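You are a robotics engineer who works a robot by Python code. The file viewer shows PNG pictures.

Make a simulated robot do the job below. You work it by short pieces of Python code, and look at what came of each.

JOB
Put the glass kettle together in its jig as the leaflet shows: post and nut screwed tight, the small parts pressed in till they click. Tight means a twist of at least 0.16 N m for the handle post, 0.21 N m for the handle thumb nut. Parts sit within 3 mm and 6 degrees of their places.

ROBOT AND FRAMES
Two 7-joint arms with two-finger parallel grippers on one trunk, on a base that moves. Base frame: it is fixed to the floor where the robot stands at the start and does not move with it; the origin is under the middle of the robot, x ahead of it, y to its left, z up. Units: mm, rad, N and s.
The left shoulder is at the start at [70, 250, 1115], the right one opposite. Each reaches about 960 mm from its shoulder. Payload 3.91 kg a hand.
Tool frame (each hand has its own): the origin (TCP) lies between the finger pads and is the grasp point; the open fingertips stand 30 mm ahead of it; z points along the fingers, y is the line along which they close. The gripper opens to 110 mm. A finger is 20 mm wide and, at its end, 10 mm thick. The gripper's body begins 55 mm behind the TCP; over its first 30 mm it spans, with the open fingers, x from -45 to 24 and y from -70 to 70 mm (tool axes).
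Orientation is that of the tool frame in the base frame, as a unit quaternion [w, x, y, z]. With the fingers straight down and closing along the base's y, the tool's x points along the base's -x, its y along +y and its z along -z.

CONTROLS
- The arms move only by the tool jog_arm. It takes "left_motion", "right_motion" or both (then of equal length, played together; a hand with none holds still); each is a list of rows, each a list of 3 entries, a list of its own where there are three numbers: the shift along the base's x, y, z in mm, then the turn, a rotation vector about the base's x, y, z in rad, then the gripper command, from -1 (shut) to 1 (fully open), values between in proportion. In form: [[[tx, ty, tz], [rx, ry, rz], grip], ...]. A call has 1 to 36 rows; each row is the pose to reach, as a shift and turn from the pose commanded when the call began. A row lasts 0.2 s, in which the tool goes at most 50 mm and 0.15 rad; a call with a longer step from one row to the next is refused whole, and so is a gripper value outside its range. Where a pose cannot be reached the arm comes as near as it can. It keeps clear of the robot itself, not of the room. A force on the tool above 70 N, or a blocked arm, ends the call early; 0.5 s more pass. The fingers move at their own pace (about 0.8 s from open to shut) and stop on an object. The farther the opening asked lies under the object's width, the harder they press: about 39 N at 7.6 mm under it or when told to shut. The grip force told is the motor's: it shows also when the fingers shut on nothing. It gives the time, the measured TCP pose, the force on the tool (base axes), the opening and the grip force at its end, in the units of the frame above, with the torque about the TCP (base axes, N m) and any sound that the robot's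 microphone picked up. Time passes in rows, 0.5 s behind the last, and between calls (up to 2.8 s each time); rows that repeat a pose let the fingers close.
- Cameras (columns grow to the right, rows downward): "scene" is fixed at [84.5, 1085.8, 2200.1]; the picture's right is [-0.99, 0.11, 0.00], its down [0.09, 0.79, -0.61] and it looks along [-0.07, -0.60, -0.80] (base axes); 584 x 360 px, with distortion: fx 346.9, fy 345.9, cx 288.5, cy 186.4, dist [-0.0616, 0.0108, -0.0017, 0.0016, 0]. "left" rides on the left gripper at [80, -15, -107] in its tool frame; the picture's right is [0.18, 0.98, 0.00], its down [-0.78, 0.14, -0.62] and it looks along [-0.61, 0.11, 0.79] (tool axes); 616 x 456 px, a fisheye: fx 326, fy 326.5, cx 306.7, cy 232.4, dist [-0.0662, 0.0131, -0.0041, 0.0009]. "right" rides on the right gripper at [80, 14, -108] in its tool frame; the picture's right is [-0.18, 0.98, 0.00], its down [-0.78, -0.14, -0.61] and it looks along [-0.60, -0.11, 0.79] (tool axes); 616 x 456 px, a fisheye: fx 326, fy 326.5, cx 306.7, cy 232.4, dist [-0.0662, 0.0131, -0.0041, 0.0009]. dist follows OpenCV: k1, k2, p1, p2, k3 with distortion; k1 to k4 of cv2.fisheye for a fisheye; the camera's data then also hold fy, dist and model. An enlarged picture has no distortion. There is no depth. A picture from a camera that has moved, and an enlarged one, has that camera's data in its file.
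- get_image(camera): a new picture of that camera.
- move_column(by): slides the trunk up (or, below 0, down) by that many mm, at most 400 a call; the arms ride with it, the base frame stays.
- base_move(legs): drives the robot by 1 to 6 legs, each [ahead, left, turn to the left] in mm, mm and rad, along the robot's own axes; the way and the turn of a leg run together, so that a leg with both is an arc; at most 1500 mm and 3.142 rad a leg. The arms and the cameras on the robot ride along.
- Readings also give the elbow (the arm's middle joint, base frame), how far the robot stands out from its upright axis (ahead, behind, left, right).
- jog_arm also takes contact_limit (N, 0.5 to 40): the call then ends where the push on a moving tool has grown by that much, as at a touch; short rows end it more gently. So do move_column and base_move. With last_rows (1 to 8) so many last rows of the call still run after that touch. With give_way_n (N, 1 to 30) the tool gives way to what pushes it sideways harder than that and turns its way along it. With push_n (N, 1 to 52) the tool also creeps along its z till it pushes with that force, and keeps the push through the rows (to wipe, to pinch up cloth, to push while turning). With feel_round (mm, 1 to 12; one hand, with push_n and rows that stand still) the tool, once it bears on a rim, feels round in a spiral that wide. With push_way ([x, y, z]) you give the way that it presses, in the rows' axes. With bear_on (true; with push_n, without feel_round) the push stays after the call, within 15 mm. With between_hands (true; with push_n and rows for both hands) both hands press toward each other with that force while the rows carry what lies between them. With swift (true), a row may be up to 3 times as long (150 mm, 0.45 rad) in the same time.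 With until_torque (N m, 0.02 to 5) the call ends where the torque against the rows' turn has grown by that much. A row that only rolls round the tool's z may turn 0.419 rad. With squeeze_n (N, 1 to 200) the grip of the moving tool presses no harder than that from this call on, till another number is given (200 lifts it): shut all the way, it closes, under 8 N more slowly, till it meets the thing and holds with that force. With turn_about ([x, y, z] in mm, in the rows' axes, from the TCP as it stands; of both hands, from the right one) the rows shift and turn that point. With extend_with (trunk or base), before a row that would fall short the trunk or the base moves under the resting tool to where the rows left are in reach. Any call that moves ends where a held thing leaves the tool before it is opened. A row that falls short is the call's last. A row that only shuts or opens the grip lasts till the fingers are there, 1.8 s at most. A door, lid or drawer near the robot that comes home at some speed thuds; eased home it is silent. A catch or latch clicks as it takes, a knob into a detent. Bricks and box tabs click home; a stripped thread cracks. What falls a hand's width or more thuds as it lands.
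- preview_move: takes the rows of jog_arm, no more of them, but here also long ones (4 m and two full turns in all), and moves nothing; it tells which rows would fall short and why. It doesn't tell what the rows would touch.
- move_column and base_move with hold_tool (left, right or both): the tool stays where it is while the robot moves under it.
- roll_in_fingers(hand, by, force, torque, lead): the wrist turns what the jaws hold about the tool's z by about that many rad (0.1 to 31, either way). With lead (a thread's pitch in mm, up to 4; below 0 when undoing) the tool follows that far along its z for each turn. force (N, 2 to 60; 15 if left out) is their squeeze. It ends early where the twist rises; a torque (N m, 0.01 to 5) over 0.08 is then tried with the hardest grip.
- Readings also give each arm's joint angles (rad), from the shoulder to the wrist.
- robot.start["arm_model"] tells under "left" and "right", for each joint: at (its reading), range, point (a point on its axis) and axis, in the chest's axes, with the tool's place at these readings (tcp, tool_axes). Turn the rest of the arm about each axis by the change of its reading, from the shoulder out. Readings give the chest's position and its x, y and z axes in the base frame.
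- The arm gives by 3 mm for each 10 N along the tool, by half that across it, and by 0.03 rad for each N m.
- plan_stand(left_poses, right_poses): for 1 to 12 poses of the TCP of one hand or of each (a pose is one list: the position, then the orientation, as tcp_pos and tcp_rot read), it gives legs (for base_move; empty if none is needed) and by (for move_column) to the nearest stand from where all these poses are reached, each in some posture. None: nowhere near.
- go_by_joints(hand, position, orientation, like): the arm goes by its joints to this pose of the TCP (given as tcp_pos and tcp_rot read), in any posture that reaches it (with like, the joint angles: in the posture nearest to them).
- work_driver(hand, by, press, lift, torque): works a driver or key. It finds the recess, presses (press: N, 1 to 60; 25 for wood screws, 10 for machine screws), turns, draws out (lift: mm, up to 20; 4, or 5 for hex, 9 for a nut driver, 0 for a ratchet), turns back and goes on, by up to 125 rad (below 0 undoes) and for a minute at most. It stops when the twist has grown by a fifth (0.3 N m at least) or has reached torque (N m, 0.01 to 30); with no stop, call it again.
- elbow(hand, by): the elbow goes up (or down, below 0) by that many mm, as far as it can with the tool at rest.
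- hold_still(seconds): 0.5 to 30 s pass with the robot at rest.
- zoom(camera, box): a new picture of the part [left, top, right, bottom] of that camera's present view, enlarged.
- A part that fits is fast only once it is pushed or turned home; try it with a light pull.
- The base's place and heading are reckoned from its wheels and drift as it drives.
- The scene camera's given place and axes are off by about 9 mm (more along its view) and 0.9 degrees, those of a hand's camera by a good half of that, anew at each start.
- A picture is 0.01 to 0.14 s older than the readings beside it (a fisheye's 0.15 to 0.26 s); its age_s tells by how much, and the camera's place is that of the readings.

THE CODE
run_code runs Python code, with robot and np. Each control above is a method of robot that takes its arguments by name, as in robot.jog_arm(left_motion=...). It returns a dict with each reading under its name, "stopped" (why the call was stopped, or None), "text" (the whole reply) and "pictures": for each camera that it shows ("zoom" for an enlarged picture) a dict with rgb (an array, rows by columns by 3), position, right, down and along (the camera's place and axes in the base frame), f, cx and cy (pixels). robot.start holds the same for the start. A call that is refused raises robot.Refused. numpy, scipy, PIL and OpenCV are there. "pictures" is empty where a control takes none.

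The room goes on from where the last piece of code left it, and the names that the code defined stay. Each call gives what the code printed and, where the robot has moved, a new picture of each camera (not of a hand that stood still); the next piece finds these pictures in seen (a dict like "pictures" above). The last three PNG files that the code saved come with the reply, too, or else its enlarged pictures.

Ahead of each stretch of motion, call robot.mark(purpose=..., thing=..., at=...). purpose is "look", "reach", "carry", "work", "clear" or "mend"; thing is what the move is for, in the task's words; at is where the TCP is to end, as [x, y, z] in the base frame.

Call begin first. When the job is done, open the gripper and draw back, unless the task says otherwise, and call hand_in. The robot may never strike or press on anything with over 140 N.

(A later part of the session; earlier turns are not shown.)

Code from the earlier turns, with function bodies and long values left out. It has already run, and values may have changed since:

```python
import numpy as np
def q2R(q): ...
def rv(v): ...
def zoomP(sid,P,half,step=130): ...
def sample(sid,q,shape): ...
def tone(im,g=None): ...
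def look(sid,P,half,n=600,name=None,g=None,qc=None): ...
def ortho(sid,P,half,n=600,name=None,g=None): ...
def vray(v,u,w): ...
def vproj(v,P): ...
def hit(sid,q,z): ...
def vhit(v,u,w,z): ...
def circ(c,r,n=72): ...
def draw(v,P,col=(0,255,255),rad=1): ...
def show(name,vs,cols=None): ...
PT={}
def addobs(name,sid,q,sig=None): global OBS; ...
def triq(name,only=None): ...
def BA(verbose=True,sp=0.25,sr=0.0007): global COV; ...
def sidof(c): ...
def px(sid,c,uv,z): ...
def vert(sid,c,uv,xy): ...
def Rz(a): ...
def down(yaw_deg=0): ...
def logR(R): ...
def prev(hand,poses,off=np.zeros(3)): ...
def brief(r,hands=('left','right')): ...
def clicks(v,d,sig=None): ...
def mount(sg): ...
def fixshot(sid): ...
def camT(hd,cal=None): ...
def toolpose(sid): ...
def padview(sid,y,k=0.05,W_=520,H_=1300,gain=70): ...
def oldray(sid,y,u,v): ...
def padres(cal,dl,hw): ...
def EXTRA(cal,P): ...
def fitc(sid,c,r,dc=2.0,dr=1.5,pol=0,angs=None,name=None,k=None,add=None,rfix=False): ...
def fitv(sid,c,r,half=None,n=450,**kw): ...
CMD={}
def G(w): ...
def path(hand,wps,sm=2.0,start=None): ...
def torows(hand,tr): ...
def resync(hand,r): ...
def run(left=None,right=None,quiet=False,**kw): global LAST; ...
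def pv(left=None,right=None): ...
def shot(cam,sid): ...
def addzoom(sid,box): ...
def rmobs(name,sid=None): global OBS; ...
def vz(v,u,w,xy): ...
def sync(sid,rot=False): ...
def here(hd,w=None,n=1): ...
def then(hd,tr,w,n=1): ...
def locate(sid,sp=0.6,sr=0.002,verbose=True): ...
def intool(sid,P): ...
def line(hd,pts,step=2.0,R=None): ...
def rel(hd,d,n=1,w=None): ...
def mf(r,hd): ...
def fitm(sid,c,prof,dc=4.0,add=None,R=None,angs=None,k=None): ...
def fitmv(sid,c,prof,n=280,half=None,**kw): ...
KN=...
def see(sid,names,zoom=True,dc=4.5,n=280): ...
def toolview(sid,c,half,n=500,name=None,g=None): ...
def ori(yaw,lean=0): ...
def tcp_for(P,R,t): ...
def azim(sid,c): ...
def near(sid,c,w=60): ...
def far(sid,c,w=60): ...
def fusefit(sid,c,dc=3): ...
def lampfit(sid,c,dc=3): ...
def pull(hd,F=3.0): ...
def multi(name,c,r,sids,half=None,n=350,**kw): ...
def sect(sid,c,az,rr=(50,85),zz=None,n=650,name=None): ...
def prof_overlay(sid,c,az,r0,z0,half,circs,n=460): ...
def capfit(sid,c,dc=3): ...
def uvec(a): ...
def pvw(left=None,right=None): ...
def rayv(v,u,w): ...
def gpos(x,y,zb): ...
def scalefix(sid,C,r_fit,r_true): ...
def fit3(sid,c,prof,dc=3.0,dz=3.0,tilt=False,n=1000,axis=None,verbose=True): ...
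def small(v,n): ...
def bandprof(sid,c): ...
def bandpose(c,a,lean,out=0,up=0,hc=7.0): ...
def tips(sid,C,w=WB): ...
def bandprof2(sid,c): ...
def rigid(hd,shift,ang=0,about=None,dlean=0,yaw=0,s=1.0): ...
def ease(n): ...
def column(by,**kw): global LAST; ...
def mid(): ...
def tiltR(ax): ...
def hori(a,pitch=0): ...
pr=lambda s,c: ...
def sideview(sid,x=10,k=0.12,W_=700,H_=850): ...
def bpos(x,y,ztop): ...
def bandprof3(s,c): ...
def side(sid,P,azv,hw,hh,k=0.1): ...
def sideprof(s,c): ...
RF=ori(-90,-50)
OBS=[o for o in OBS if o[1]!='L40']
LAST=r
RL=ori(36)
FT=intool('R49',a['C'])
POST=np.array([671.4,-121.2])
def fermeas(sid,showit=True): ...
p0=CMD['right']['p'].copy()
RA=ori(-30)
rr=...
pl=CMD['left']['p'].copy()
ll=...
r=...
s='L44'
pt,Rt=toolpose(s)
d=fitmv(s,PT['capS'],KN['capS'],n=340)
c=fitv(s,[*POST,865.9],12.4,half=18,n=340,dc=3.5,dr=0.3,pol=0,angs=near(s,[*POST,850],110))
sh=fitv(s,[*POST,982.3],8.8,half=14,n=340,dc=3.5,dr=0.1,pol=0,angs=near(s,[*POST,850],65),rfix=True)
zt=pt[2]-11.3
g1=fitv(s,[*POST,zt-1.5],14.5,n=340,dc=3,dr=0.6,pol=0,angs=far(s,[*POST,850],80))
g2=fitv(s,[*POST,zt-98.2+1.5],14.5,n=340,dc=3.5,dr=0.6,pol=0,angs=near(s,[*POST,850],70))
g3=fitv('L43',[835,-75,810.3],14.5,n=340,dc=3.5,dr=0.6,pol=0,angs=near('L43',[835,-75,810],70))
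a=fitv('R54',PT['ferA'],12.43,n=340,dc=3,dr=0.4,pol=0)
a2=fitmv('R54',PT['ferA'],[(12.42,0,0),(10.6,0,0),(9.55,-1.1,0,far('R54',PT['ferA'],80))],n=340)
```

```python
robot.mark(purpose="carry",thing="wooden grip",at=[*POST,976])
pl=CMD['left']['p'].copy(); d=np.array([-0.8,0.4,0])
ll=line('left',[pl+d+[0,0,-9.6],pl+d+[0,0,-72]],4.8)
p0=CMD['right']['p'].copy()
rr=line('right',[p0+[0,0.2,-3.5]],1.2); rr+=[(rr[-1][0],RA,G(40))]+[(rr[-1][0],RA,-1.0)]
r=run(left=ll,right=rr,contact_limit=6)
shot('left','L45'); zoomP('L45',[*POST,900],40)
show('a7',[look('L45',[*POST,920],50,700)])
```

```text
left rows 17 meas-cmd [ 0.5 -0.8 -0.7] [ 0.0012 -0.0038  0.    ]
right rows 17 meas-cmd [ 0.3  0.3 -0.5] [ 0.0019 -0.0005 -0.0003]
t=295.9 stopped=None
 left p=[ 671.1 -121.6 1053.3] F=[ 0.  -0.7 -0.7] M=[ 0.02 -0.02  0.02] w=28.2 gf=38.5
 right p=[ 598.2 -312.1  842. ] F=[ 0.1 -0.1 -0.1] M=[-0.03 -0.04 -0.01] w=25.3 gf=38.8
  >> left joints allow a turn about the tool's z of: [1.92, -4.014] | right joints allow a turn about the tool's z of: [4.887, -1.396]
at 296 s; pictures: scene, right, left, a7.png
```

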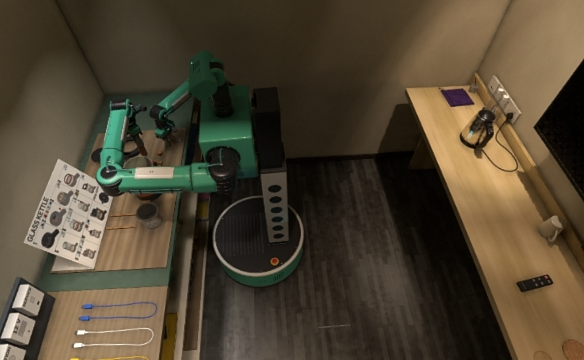

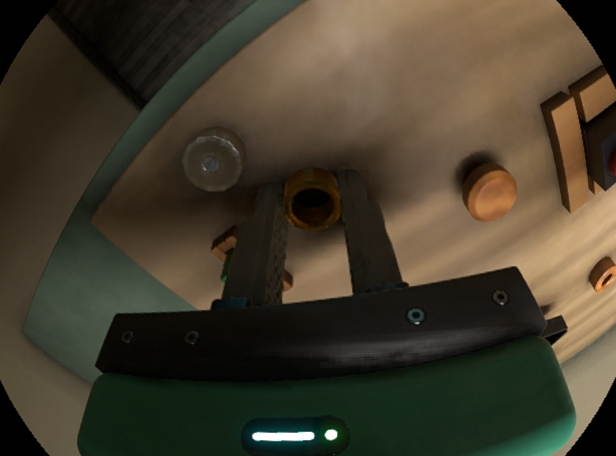

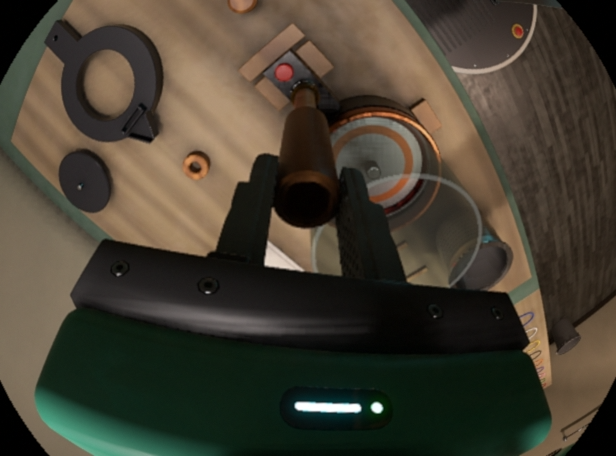

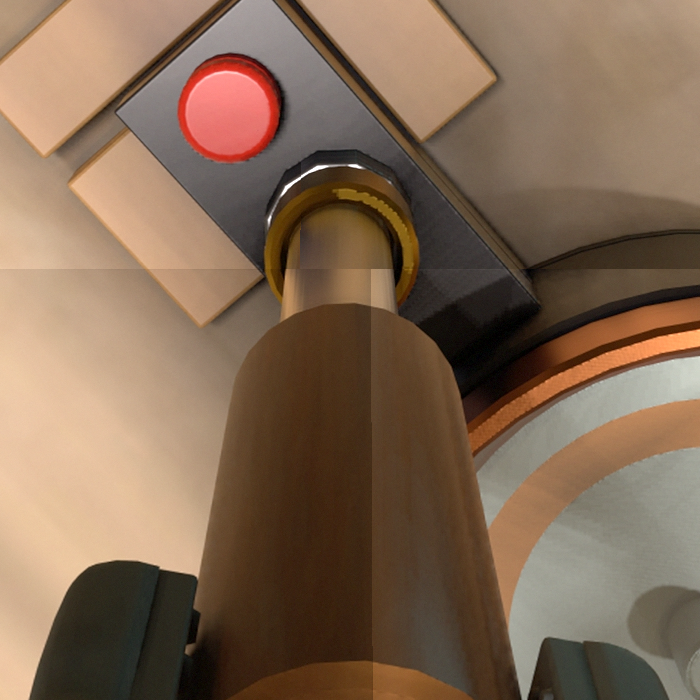

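```python
pl=CMD['left']['p'].copy(); d=np.array([0,-0.2,0])
ll=line('left',[pl+d+[0,0,-72]],4.8); ll+=[(pl+d+[0,0,-z],CMD['left']['R'],-1.0) for z in(74.5,76.5,78,79)]
r=run(left=ll,contact_limit=6)
shot('left','L46'); zoomP('L46',[*POST,870],30); zoomP('L46',[*POST,985],30)
shot('right','R55'); zoomP('R55',PT['ferA'],20)
a2=fitmv('R55',PT['ferA'],[(12.42,0,0),(10.6,0,0),(9.55,-1.1,0,far('R55',PT['ferA'],80))],n=700); print(a2['C'],toolpose('R55')[0],intool('R55',a2['C']))
show('a7',[look('L46',[*POST,930],50,700),a2])
```

```text
left rows 20 meas-cmd [ 0.8 -0.1  3. ] [ 0.0012 -0.0038  0.    ]
t=300.2 stopped=None
 left p=[ 671.4 -121.1  978. ] F=[ 1.5 -1.3  2.3] M=[-0.05 -0.05  0.04] w=28.2 gf=39.1
  >> left joints allow a turn about the tool's z of: [1.92, -4.014]
[ 598.40375293 -312.41665926  824.37853951] [ 597.7563623  -312.26146938  842.2593275 ] [-0.6507851   0.15506769 17.88066582]
at 300 s; pictures: scene, left, a7.png
```

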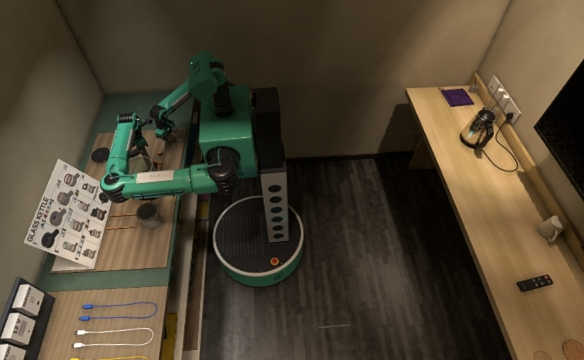

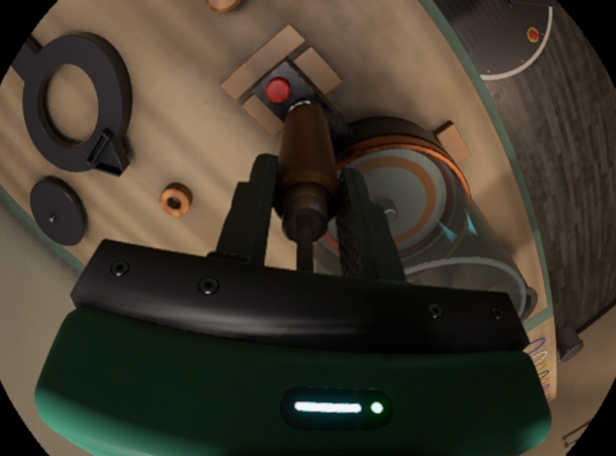

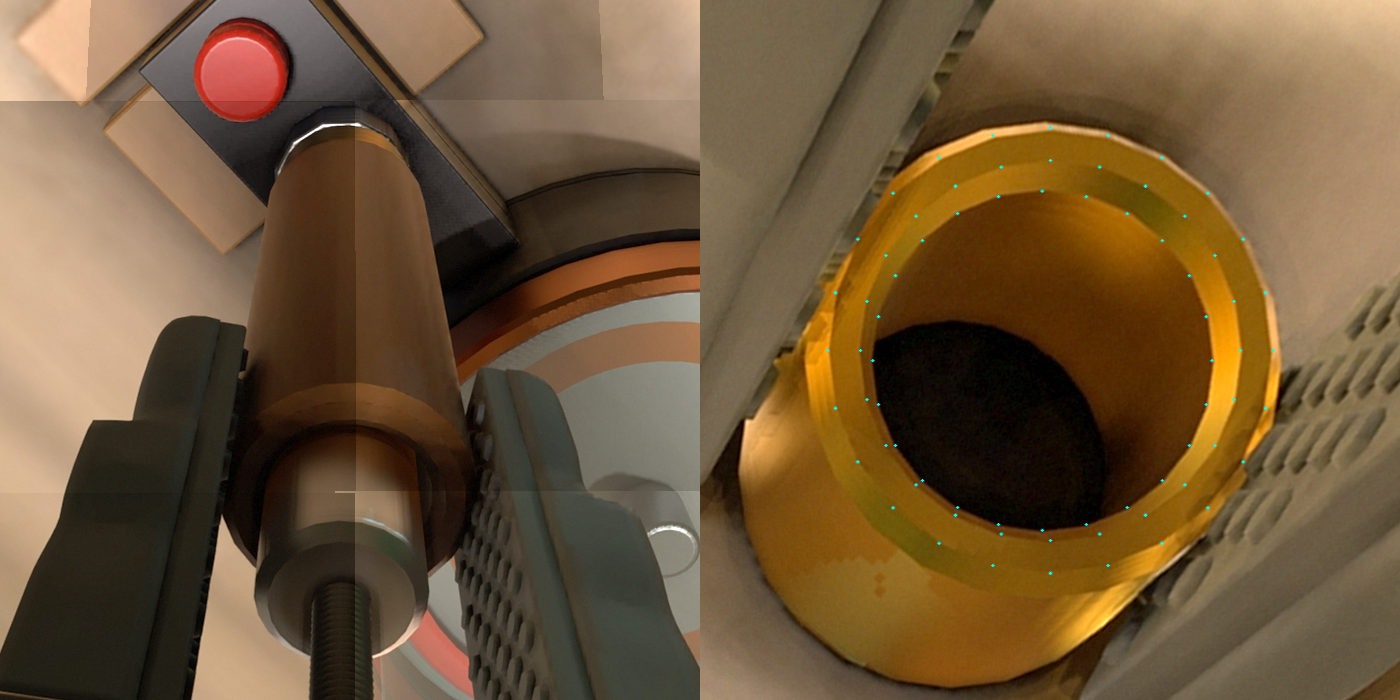

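```python
FT2=intool('R55',a2['C'])
robot.mark(purpose="clear",thing="wooden grip",at=[*POST,1050])
pl=CMD['left']['p'].copy()
r=run(left=[(pl+[0,0,1.5],CMD['left']['R'],G(40))])
pl=CMD['left']['p'].copy()
ll=path('left',[(pl+[0,0,80],None,40,18),([648,120,1045],RL,40,45),([636,185.5,975],RL,40,35),([636,185.5,925],RL,40,16)])
p0=CMD['right']['p'].copy(); tgt=tcp_for([*POST,1031],RA,FT2)
rr=path('right',[(p0+[0,0,40],None,None,12),([620,-250,1040],None,None,34),(tgt+[-8,-25,6],None,None,32),(tgt,None,None,12)])
robot.mark(purpose="carry",thing="upper brass ferrule (right); left reaches the basket",at=list(np.round(tgt,1)))
N=max(len(ll),len(rr)); print([int(np.linalg.norm(ll[min(i,len(ll)-1)][0]-rr[min(i,len(rr)-1)][0])) for i in range(N)])
print([ (np.round(ll[min(i,len(ll)-1)][0][1]),np.round(rr[min(i,len(rr)-1)][0][1])) for i in range(N)])
pv(left=ll,right=rr)
```

```text
left rows 1 meas-cmd [-0.5 -0.9 -0.8] [ 0.0025 -0.0013  0.0019]
t=300.9 stopped=None
 left p=[ 670.1 -121.9  975.7] F=[-0.3  0.4 -0.4] M=[-0.01 -0.03 -0.06] w=40.6 gf=0.0
  >> left joints allow a turn about the tool's z of: [1.92, -4.014]
[245, 248, 251, 254, 249, 245, 253, 272, 296, 319, 333, 334, 334, 335, 331, 329, 331, 332]
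[(np.float64(-121.0), np.float64(-312.0)), (np.float64(-121.0), np.float64(-312.0)), (np.float64(-121.0), np.float64(-312.0)), (np.float64(-121.0), np.float64(-312.0)), (np.float64(-119.0), np.float64(-306.0)), (np.float64(-97.0), np.float64(-295.0)), (np.float64(-56.0), np.float64(-284.0)), (np.float64(-12.0), np.float64(-272.0)), (np.float64(32.0), np.float64(-260.0)), (np.float64(76.0), np.float64(-243.0)), (np.float64(115.0), np.float64(-218.0)), (np.float64(143.0), np.float64(-190.0)), (np.float64(167.0), np.float64(-163.0)), (np.float64(182.0), np.float64(-143.0)), (np.float64(185.0), np.float64(-131.0)), (np.float64(185.0), np.float64(-124.0)), (np.float64(185.0), np.float64(-121.0)), (np.float64(185.0), np.float64(-121.0))]
preview 18 rows: every row is in reach
at 301 s; pictures: scene, left
```

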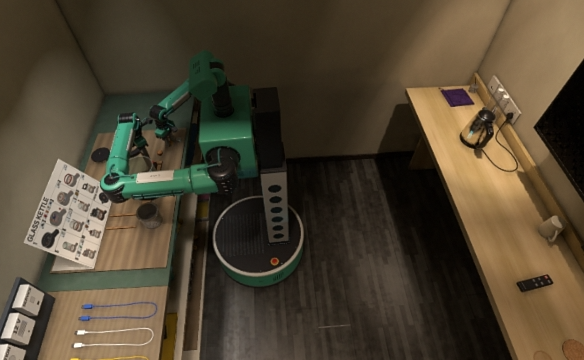

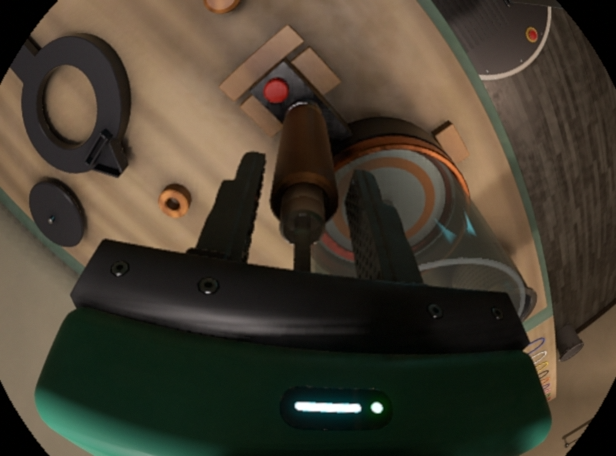

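```python
r=run(left=ll,right=rr); print(r['right_joint angles'],r['right_elbow'],r['left_joint angles'],r['left_elbow'],r['chest position'])
shot('right','R56'); shot('left','L47')
s='R56'; pt,Rt=toolpose(s); Ft=pt+Rt@FT2
zoomP(s,Ft,20); zoomP(s,[*POST,1000],22); zoomP(s,[*POST,965],20); zoomP(s,PT['capS'],14); zoomP('L47',[636,185.5,895],55)
show('a7',[look(s,[*POST,1000],45,700),look('L47',[636,185.5,895],70,700)])
```

```text
left rows 18 meas-cmd [  26.  -212.2  128.9] [-0.     -0.0063  0.0019]
right rows 18 meas-cmd [ -58.8 -156.9  -68.6] [ 0.0044  0.0009 -0.0003]
t=303.2 stopped=stopped in row 10 (right hand): the held thing left the tool; the commanded pose is now the measured one
 left p=[ 662.   -26.7 1053.9] F=[ 0.   0.  -0.3] M=[ 0.07  0.02 -0.03] w=40.6 gf=0.1
 right p=[ 612.  -277.9  980.3] F=[-0.7 -0.1  0.1] M=[0.   0.02 0.02] w=0.1 gf=30.4
  >> left joints allow a turn about the tool's z of: [1.92, -4.014] | right joints allow a turn about the tool's z of: [4.538, -1.396] | stopped in row 10 (right hand): the held thing left the tool; the commanded pose is now the measured one
[1.03, 1.035, -0.953, 2.258, -1.696, 1.843, -1.497] [434.5, -586.1, 1073.0] [1.651, 0.295, -1.477, 1.84, -1.475, 1.658, -0.958] [631.2, 345.4, 1208.3] [178.6, -5.0, 1175.8]
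at 303 s; pictures: scene, right, left, a7.png
```

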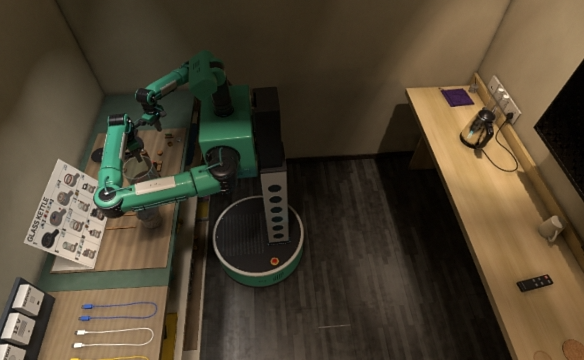

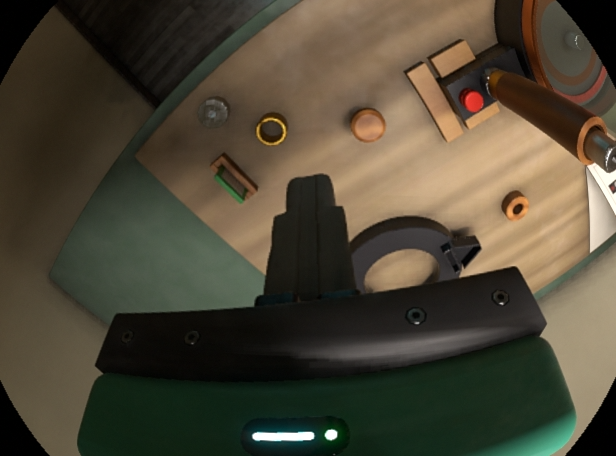

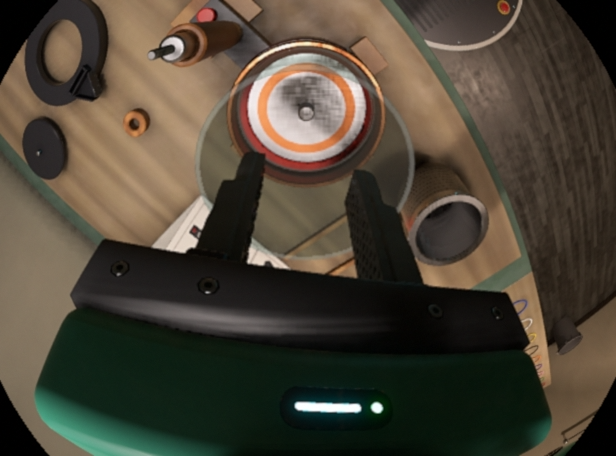

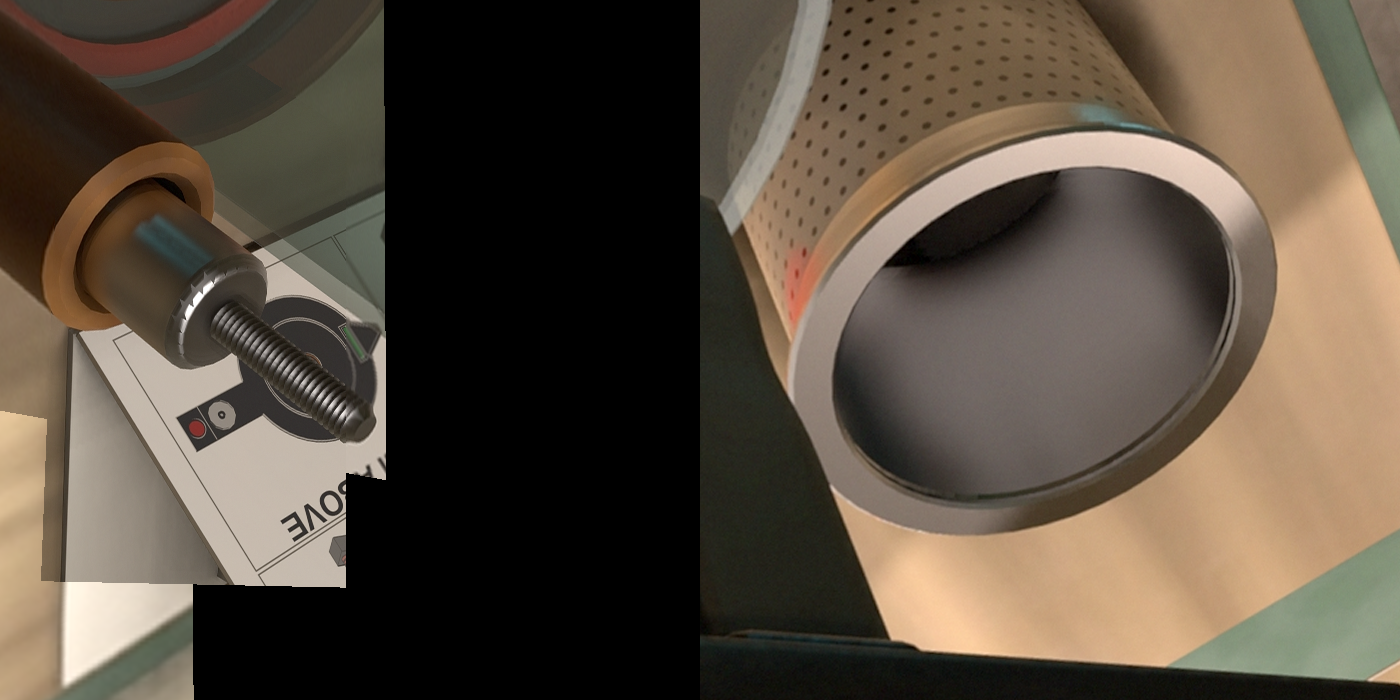

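```python
print(LAST['text'])
s='R56'
for k in('ferA','nut','knob'): zoomP(s,PT[k],30)
zoomP(s,[610,-367,835],40)
v=ortho(s,[600,-305,824.4],85,800)
draw(v,circ(PT['ferA'],12.4,24)); draw(v,circ(PT['nut'],14,24)); draw(v,circ(PT['knob'],15,24))
show('a7',[v])
```

```text
t: 303.2
left_tcp_pos: [662.0, -26.7, 1053.9]
left_tcp_rot: [0.003, -0.31, 0.951, -0.001]
left_contact_force: [0.0, 0.0, -0.3]
left_moment: [0.07, 0.02, -0.03]
left_grip_width: 40.6
left_grip_force: 0.1
left_joint angles: [1.651, 0.295, -1.477, 1.84, -1.475, 1.658, -0.958]
left_elbow: [631.2, 345.4, 1208.3]
right_tcp_pos: [612.0, -277.9, 980.3]
right_tcp_rot: [-0.001, 0.259, 0.966, 0.002]
right_contact_force: [-0.7, -0.1, 0.1]
right_moment: [0.0, 0.02, 0.02]
right_grip_width: 0.1
right_grip_force: 30.4
right_joint angles: [1.03, 1.035, -0.953, 2.258, -1.696, 1.843, -1.497]
right_elbow: [434.5, -586.1, 1073.0]
left joints allow a turn about the tool's z of: [1.92, -4.014]
right joints allow a turn about the tool's z of: [4.538, -1.396]
trunk travel left (down, up): [-613.0, 327.0]
robot x, y, heading: [172.4, -0.3, -0.004]
stands out: [542.0, 290.0, 405.0, 670.0]
chest position: [178.6, -5.0, 1175.8]
chest axes: [[1.0, -0.001, -0.0038], [0.001, 1.0, 0.0037], [0.0038, -0.0037, 1.0]]
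stopped in row 10 (right hand): the held thing left the tool; the commanded pose is now the measured one
at 303 s; pictures: a7.png
```

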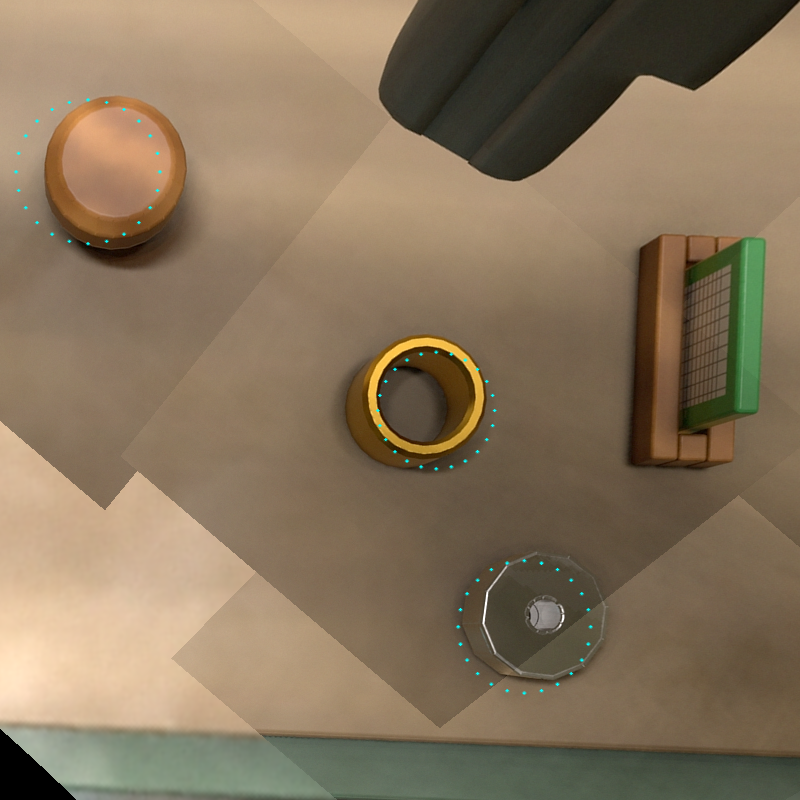

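```python
prof=[(12.42,0,0),(10.6,0,0)]
vs=[]
for s_ in('R54','R55'):
    v=fit3(s_,[597.8,-312,824.4],prof+[(9.55,-1.1,0,far(s_,PT['ferA'],80)),(13.4,-14.6,0,near(s_,PT['ferA'],60))],dc=2.5,dz=3,tilt=True,n=700); vs.append(v); print(intool(s_,v['C']))
show('a7',[look('R54',PT['ferA'],26,700,g=1.5),look('R55',PT['ferA'],26,700,g=1.5)]+vs,2)
```

```text
R54 C [ 598.3  -312.45  822.39] d [ 0.5  -0.45 -2.01] axis [ 0.0038 -0.0018  1.    ] score 0.365
[-1.05728282 -0.2415688  23.80331875]
R55 C [ 598.61 -312.63  823.91] d [ 0.81 -0.63 -0.49] axis [ 0.0062 -0.0044  1.    ] score 0.393
[-0.93821086  0.06895223 18.34817438]
at 303 s; pictures: a7.png
```

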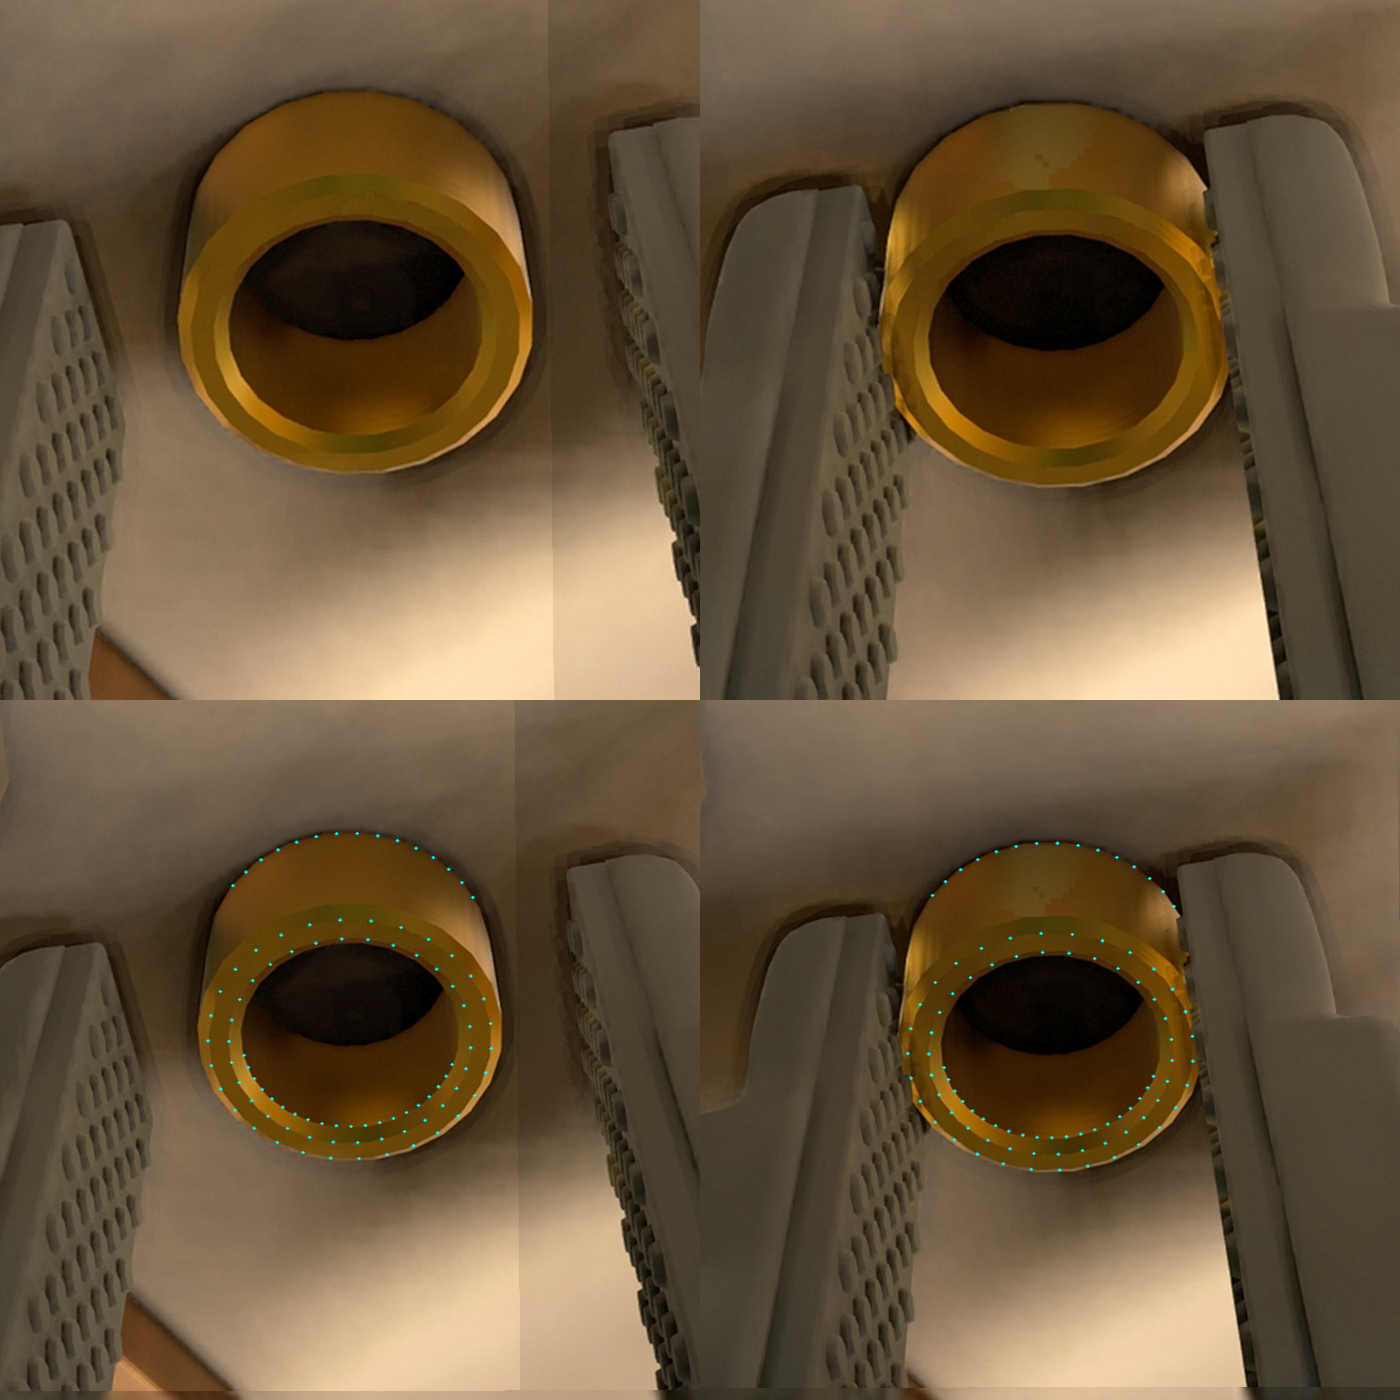

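```python
s='R56'
KN['nut']=[(3.6,0,0),(12.9,0,0)]; KN['knob']=[(15,-3,0)]
OBS=[o for o in OBS if o[1]!=s]
vs=see(s,['capS','nut'],n=340,dc=7)
k_=fitv(s,PT['knob']+[1,-4,0],10.8,half=22,n=340,dc=4,dr=1.5,pol=0); vs.append(k_)
locate(s,sp=3)
k2=fitv(s,PT['knob'],10.8,half=22,n=340,dc=4,dr=1.5,pol=0)
f=fitmv(s,[599,-306,824.4],[(12.42,0,-1),(10.6,0,1)],n=340,dc=5); print(f['C'])
b=fitv('L47',[636,185.5,895.5],42.3,n=340,dc=5,dr=1.5,pol=0)
show('a6',vs+[k2,f,b],3)
```

```text
capS [ 1.93 -6.55  0.  ]  nut [ 2.08 -4.52  0.  ]
R56 [ 648.83 -244.35  829.1 ] r 11.42
R56 ds [-2.5027  5.5218  1.9769 -0.0003  0.0003  0.0033] {'capS': 0.17, 'nut': 0.15} tool [ 609.55 -271.79  981.2 ] tilt [ 0.0014 -0.      0.0039]
R56 [ 647.06 -238.7   829.1 ] r 11.51
[ 599.04289757 -305.42275567  824.4       ]
L47 [636.97 182.41 895.5 ] r 42.35
at 303 s; pictures: a6.png
```

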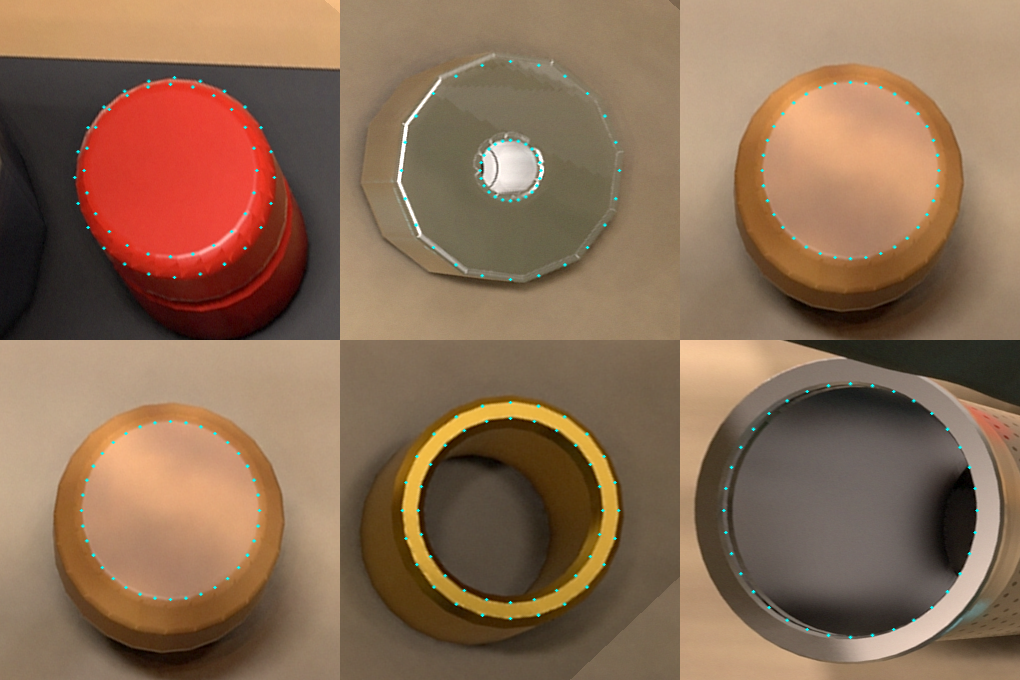

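```python
PT['ferA']=np.array([599.0,-305.4,824.4]); OBS=[o for o in OBS if o[0]!='ferA']
robot.mark(purpose="mend",thing="upper brass ferrule",at=[599,-305.4,860])
CMD['right']['R']=RA@np.eye(3); CMD['left']['R']=RL.copy()
Rm=q2R(LAST['right_tcp_rot']); CMD['right']['R']=Rm; CMD['left']['R']=q2R(LAST['left_tcp_rot'])
CMD['right']['g']=-1.0; CMD['left']['g']=G(40)
rr=path('right',[([600,-307,900],RA,44,28),([599.5,-307.5,860],RA,44,14)])
ll=path('left',[([648,120,1045],RL,40,45),([636,184,975],RL,40,35),([636,184,925],RL,40,16)])
if pv(left=ll,right=rr):
    r=run(left=ll,right=rr); print(r['chest position'])
    shot('right','R57'); shot('left','L48'); s='R57'
    zoomP(s,PT['ferA'],22); zoomP(s,PT['nut'],20); zoomP('L48',[636,185.5,895],55)
    f=fit3(s,PT['ferA'],[(12.42,0,0),(10.6,0,0),(9.55,-1.1,0,far(s,PT['ferA'],80)),(13.4,-14.6,0,near(s,PT['ferA'],60))],dc=5,dz=3,n=700); print(toolpose(s)[0],intool(s,f['C']))
    b=fitv('L48',[636,185.5,895.5],42.3,n=700,dc=5,dr=1.5,pol=0); print(toolpose('L48')[0])
    show('a7',[f,b])
```

```text
preview 12 rows: every row is in reach
left rows 12 meas-cmd [0.5 3.4 0.2] [-0.0063  0.      0.0019]
right rows 12 meas-cmd [1.3 4.5 0.1] [-0.0024 -0.0014 -0.0003]
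t=306.0 stopped=None
 left p=[636.5 187.4 925.2] F=[-0.9 -0.3 -0.1] M=[-0.01  0.03  0.01] w=40.6 gf=0.0
 right p=[ 600.8 -303.   860.1] F=[ 0.4  0.2 -0.2] M=[-0.01 -0.02 -0.02] w=44.1 gf=0.2
  >> left joints allow a turn about the tool's z of: [1.745, -4.189] | right joints allow a turn about the tool's z of: [4.712, -1.396]
[177.8, -0.4, 1177.4]
R57 C [ 599.78 -304.57  824.76] d [0.78 0.83 0.36] axis  score 0.338
[ 600.16504941 -302.51808245  859.17986364] [-0.76083804 -1.93858902 34.42087299]
L48 [636.61 183.62 895.5 ] r 42.61
[637.60616364 187.71339622 925.09397888]
at 306 s; pictures: scene, right, left, a7.png
```

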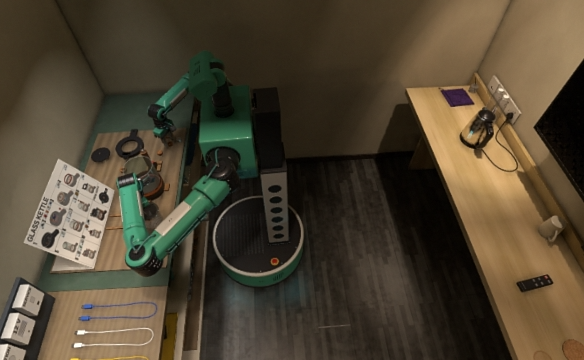

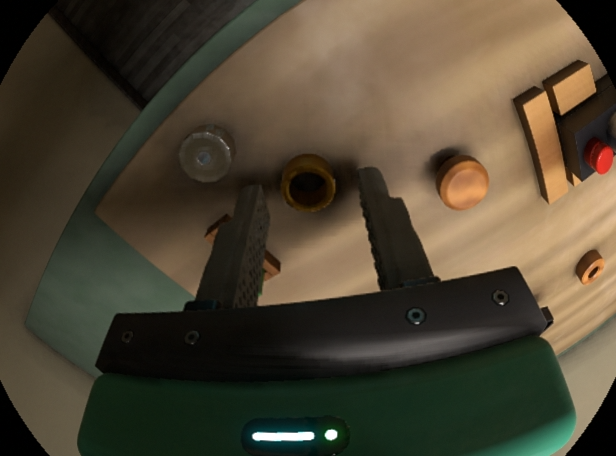

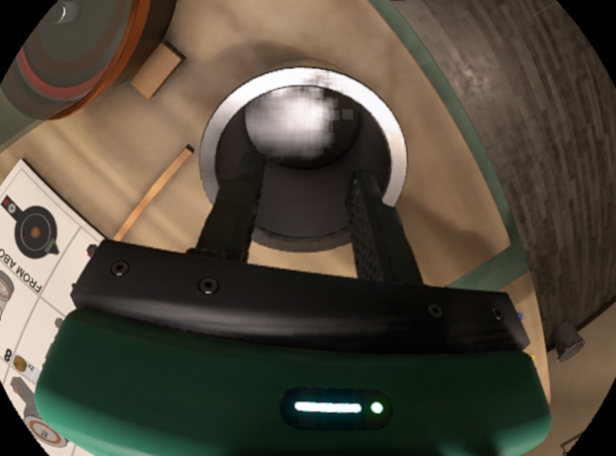

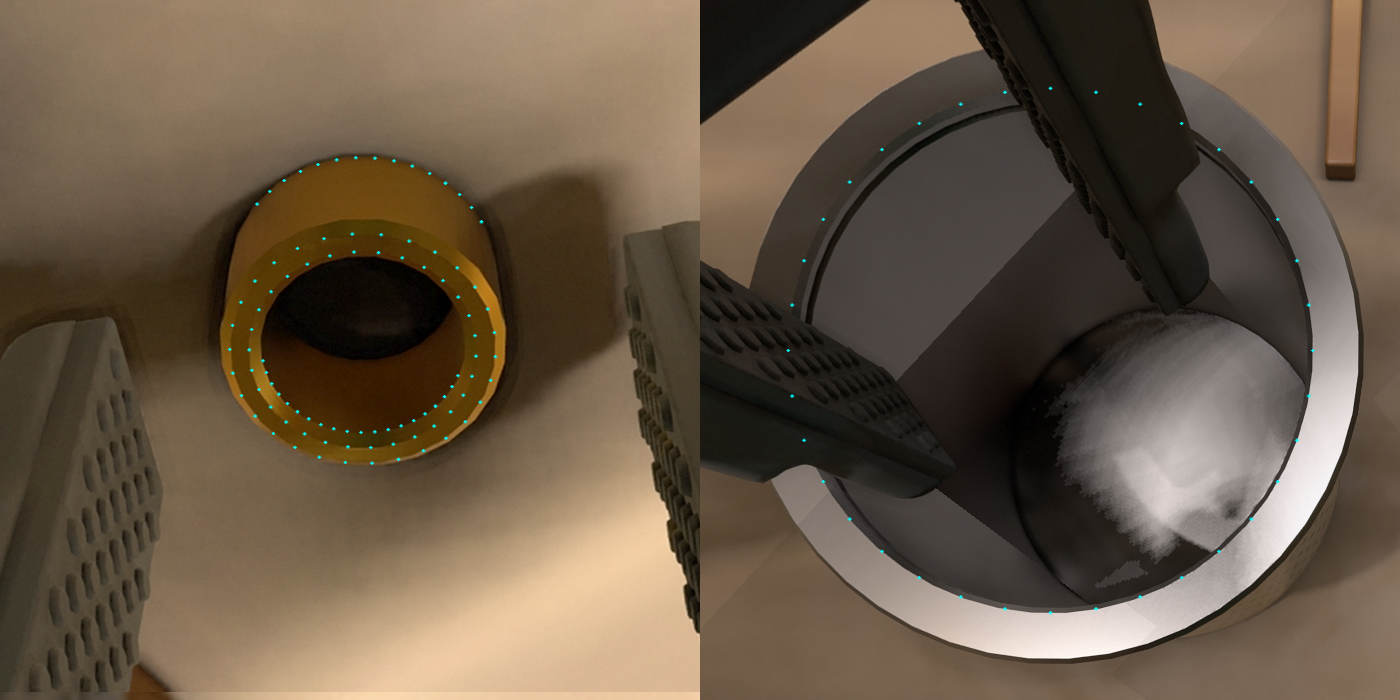

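```python
print(sync('R57'),sync('L48'))
p0=CMD['right']['p'].copy(); d=np.array([-0.4,-1.8,0])
rr=line('right',[p0+d+[0,0,-8],p0+d+[0,0,-18]],3.0)
r=run(right=rr,contact_limit=4)
r=run(right=here('right',0),squeeze_n=20)
prof=lambda s:[(12.42,0,0),(10.6,0,0),(9.55,-1.1,0,far(s,PT['ferA'],80)),(13.4,-14.6,0,near(s,PT['ferA'],60))]
shot('right','R58'); zoomP('R58',PT['ferA'],20)
f=fit3('R58',PT['ferA'],prof('R58'),dc=4,dz=3,n=700,tilt=True); print(intool('R58',f['C']))
show('a7',[f])
```

```text
[ 0.67  4.98 -0.82] [1.61 3.71 0.09]
right rows 7 meas-cmd [-0.9 -2.3 -0.1] [-0.0019  0.0005 -0.0003]
t=307.7 stopped=None
 right p=[ 598.9 -306.6  841.1] F=[-1.   0.6 -0.4] M=[-0.02  0.01  0.02] w=44.1 gf=0.0
  >> right joints allow a turn about the tool's z of: [4.887, -1.396]
right rows 1 meas-cmd [-0.6 -2.3  0.2] [-0.0005 -0.0019 -0.0003]
t=308.9 stopped=None
 right p=[ 599.2 -306.6  841.4] F=[ 0.   0.3 -1.3] M=[-0.03  0.01  0.  ] w=25.6 gf=18.8
  >> right joints allow a turn about the tool's z of: [4.887, -1.396]
R58 C [ 598.79 -306.07  824.85] d [-0.21 -0.67  0.45] axis [ 0.0125 -0.0062  1.    ] score 0.371
[-0.44929754  0.07791579 16.28645462]
at 309 s; pictures: scene, right, a7.png
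```

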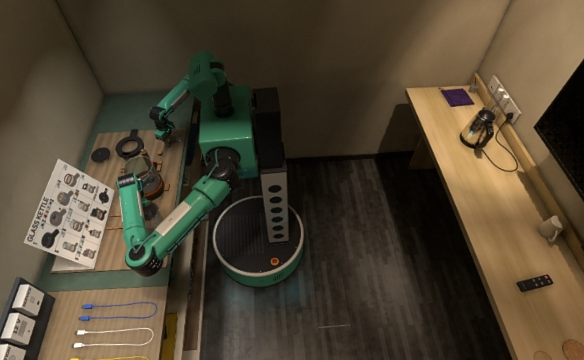

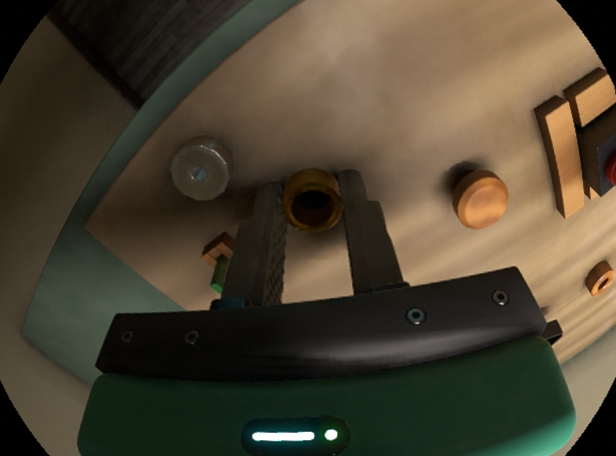

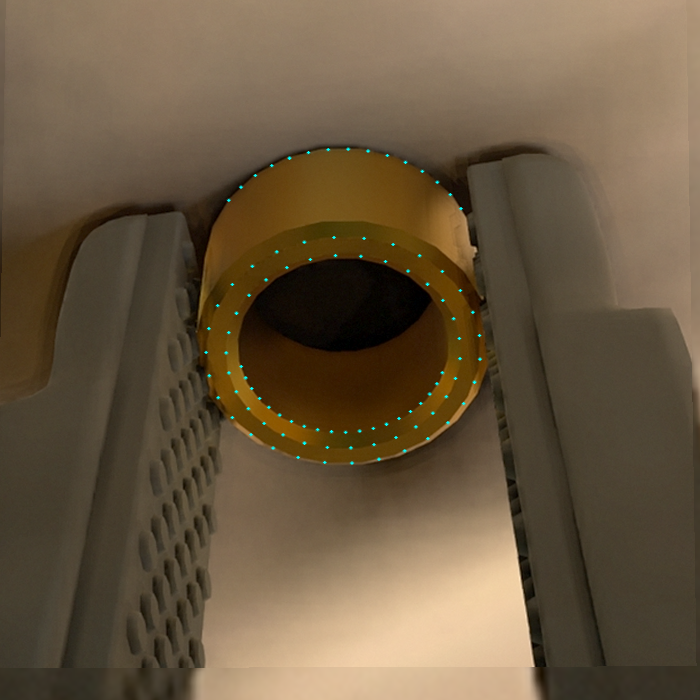

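```python
FT2=intool('R58',f['C'])
robot.mark(purpose="carry",thing="upper brass ferrule",at=[*POST,1047])
p0=CMD['right']['p'].copy()
r=run(right=path('right',[(p0+[0,0,30],None,None,8)]))
shot('right','R59'); pt,Rt=toolpose('R59'); Ft=pt+Rt@FT2; zoomP('R59',Ft,20)
f=fit3('R59',Ft,prof('R59'),dc=3,dz=3,n=700,tilt=True); print(intool('R59',f['C']))
show('a7',[f])
```

```text
right rows 6 meas-cmd [-0.3 -2.5  0.1] [-0.003  -0.0033 -0.0003]
t=310.5 stopped=None
 right p=[ 599.5 -306.8  871.3] F=[ 0.   0.3 -0.4] M=[ 0.01 -0.02  0.  ] w=25.6 gf=18.7
  >> right joints allow a turn about the tool's z of: [4.712, -1.396]
R59 C [ 599.71 -306.55  854.08] d [-0.15  0.09  0.2 ] axis [ 0.0075 -0.0035  1.    ] score 0.425
[-0.27698504  0.07764543 16.08455841]
at 311 s; pictures: scene, right, a7.png
```

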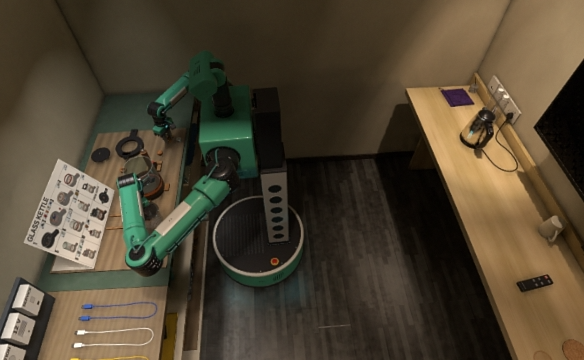

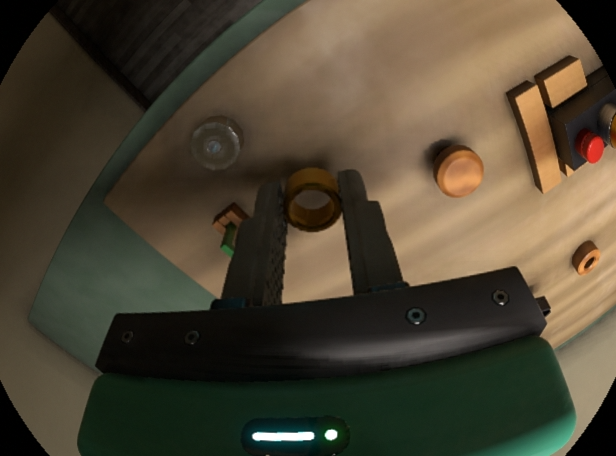

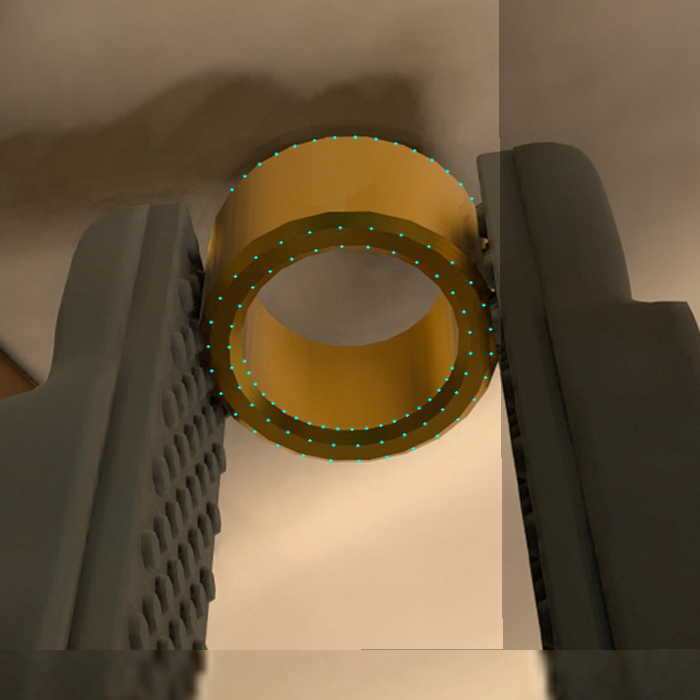

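```python
FT2=np.array([-0.35,0.08,16.2]); print(sync('R59'))
tgt=tcp_for([*POST,1031.5],RA,FT2)
rr=path('right',[([640,-215,1030],None,None,26),(tgt+[-8,-25,6],None,None,24),(tgt,None,None,12)],sm=2.5)
if pv(right=rr):
    r=run(right=rr); print(r['right_joint angles'],r['right_elbow'],r['chest position'])
    s='R60'; shot('right',s); pt,Rt=toolpose(s); Ft=pt+Rt@FT2
    zoomP(s,Ft,20); zoomP(s,[*POST,1000],22); zoomP(s,[*POST,965],20); zoomP(s,PT['capS'],14)
    f=fit3(s,Ft,prof(s),dc=3,dz=3,n=700,tilt=True); print(intool(s,f['C']))
    show('a7',[look(s,[*POST,1000],45,700),f])
```

```text
[-0.37 -2.15 -1.02]
preview 16 rows: every row is in reach
right rows 16 meas-cmd [-0.3  0.9  2.3] [-0.003  -0.0033 -0.0003]
t=314.9 stopped=None
 right p=[ 670.8 -120.2 1050. ] F=[-0.4 -0.1 -0.7] M=[-0.05  0.02  0.03] w=25.6 gf=18.6
  >> right joints allow a turn about the tool's z of: [4.189, -1.745]
[1.557, 0.641, -1.384, 2.014, -1.511, 1.737, -1.243] [571.9, -477.1, 1178.1] [178.0, -0.8, 1179.4]
R60 C [ 670.54 -120.65 1032.75] d [ 0.05 -0.11 -0.16] axis [ 0.0119 -0.0067  1.    ] score 0.368
[-0.44703888  0.00992585 16.3597194 ]
at 315 s; pictures: scene, right, a7.png
```

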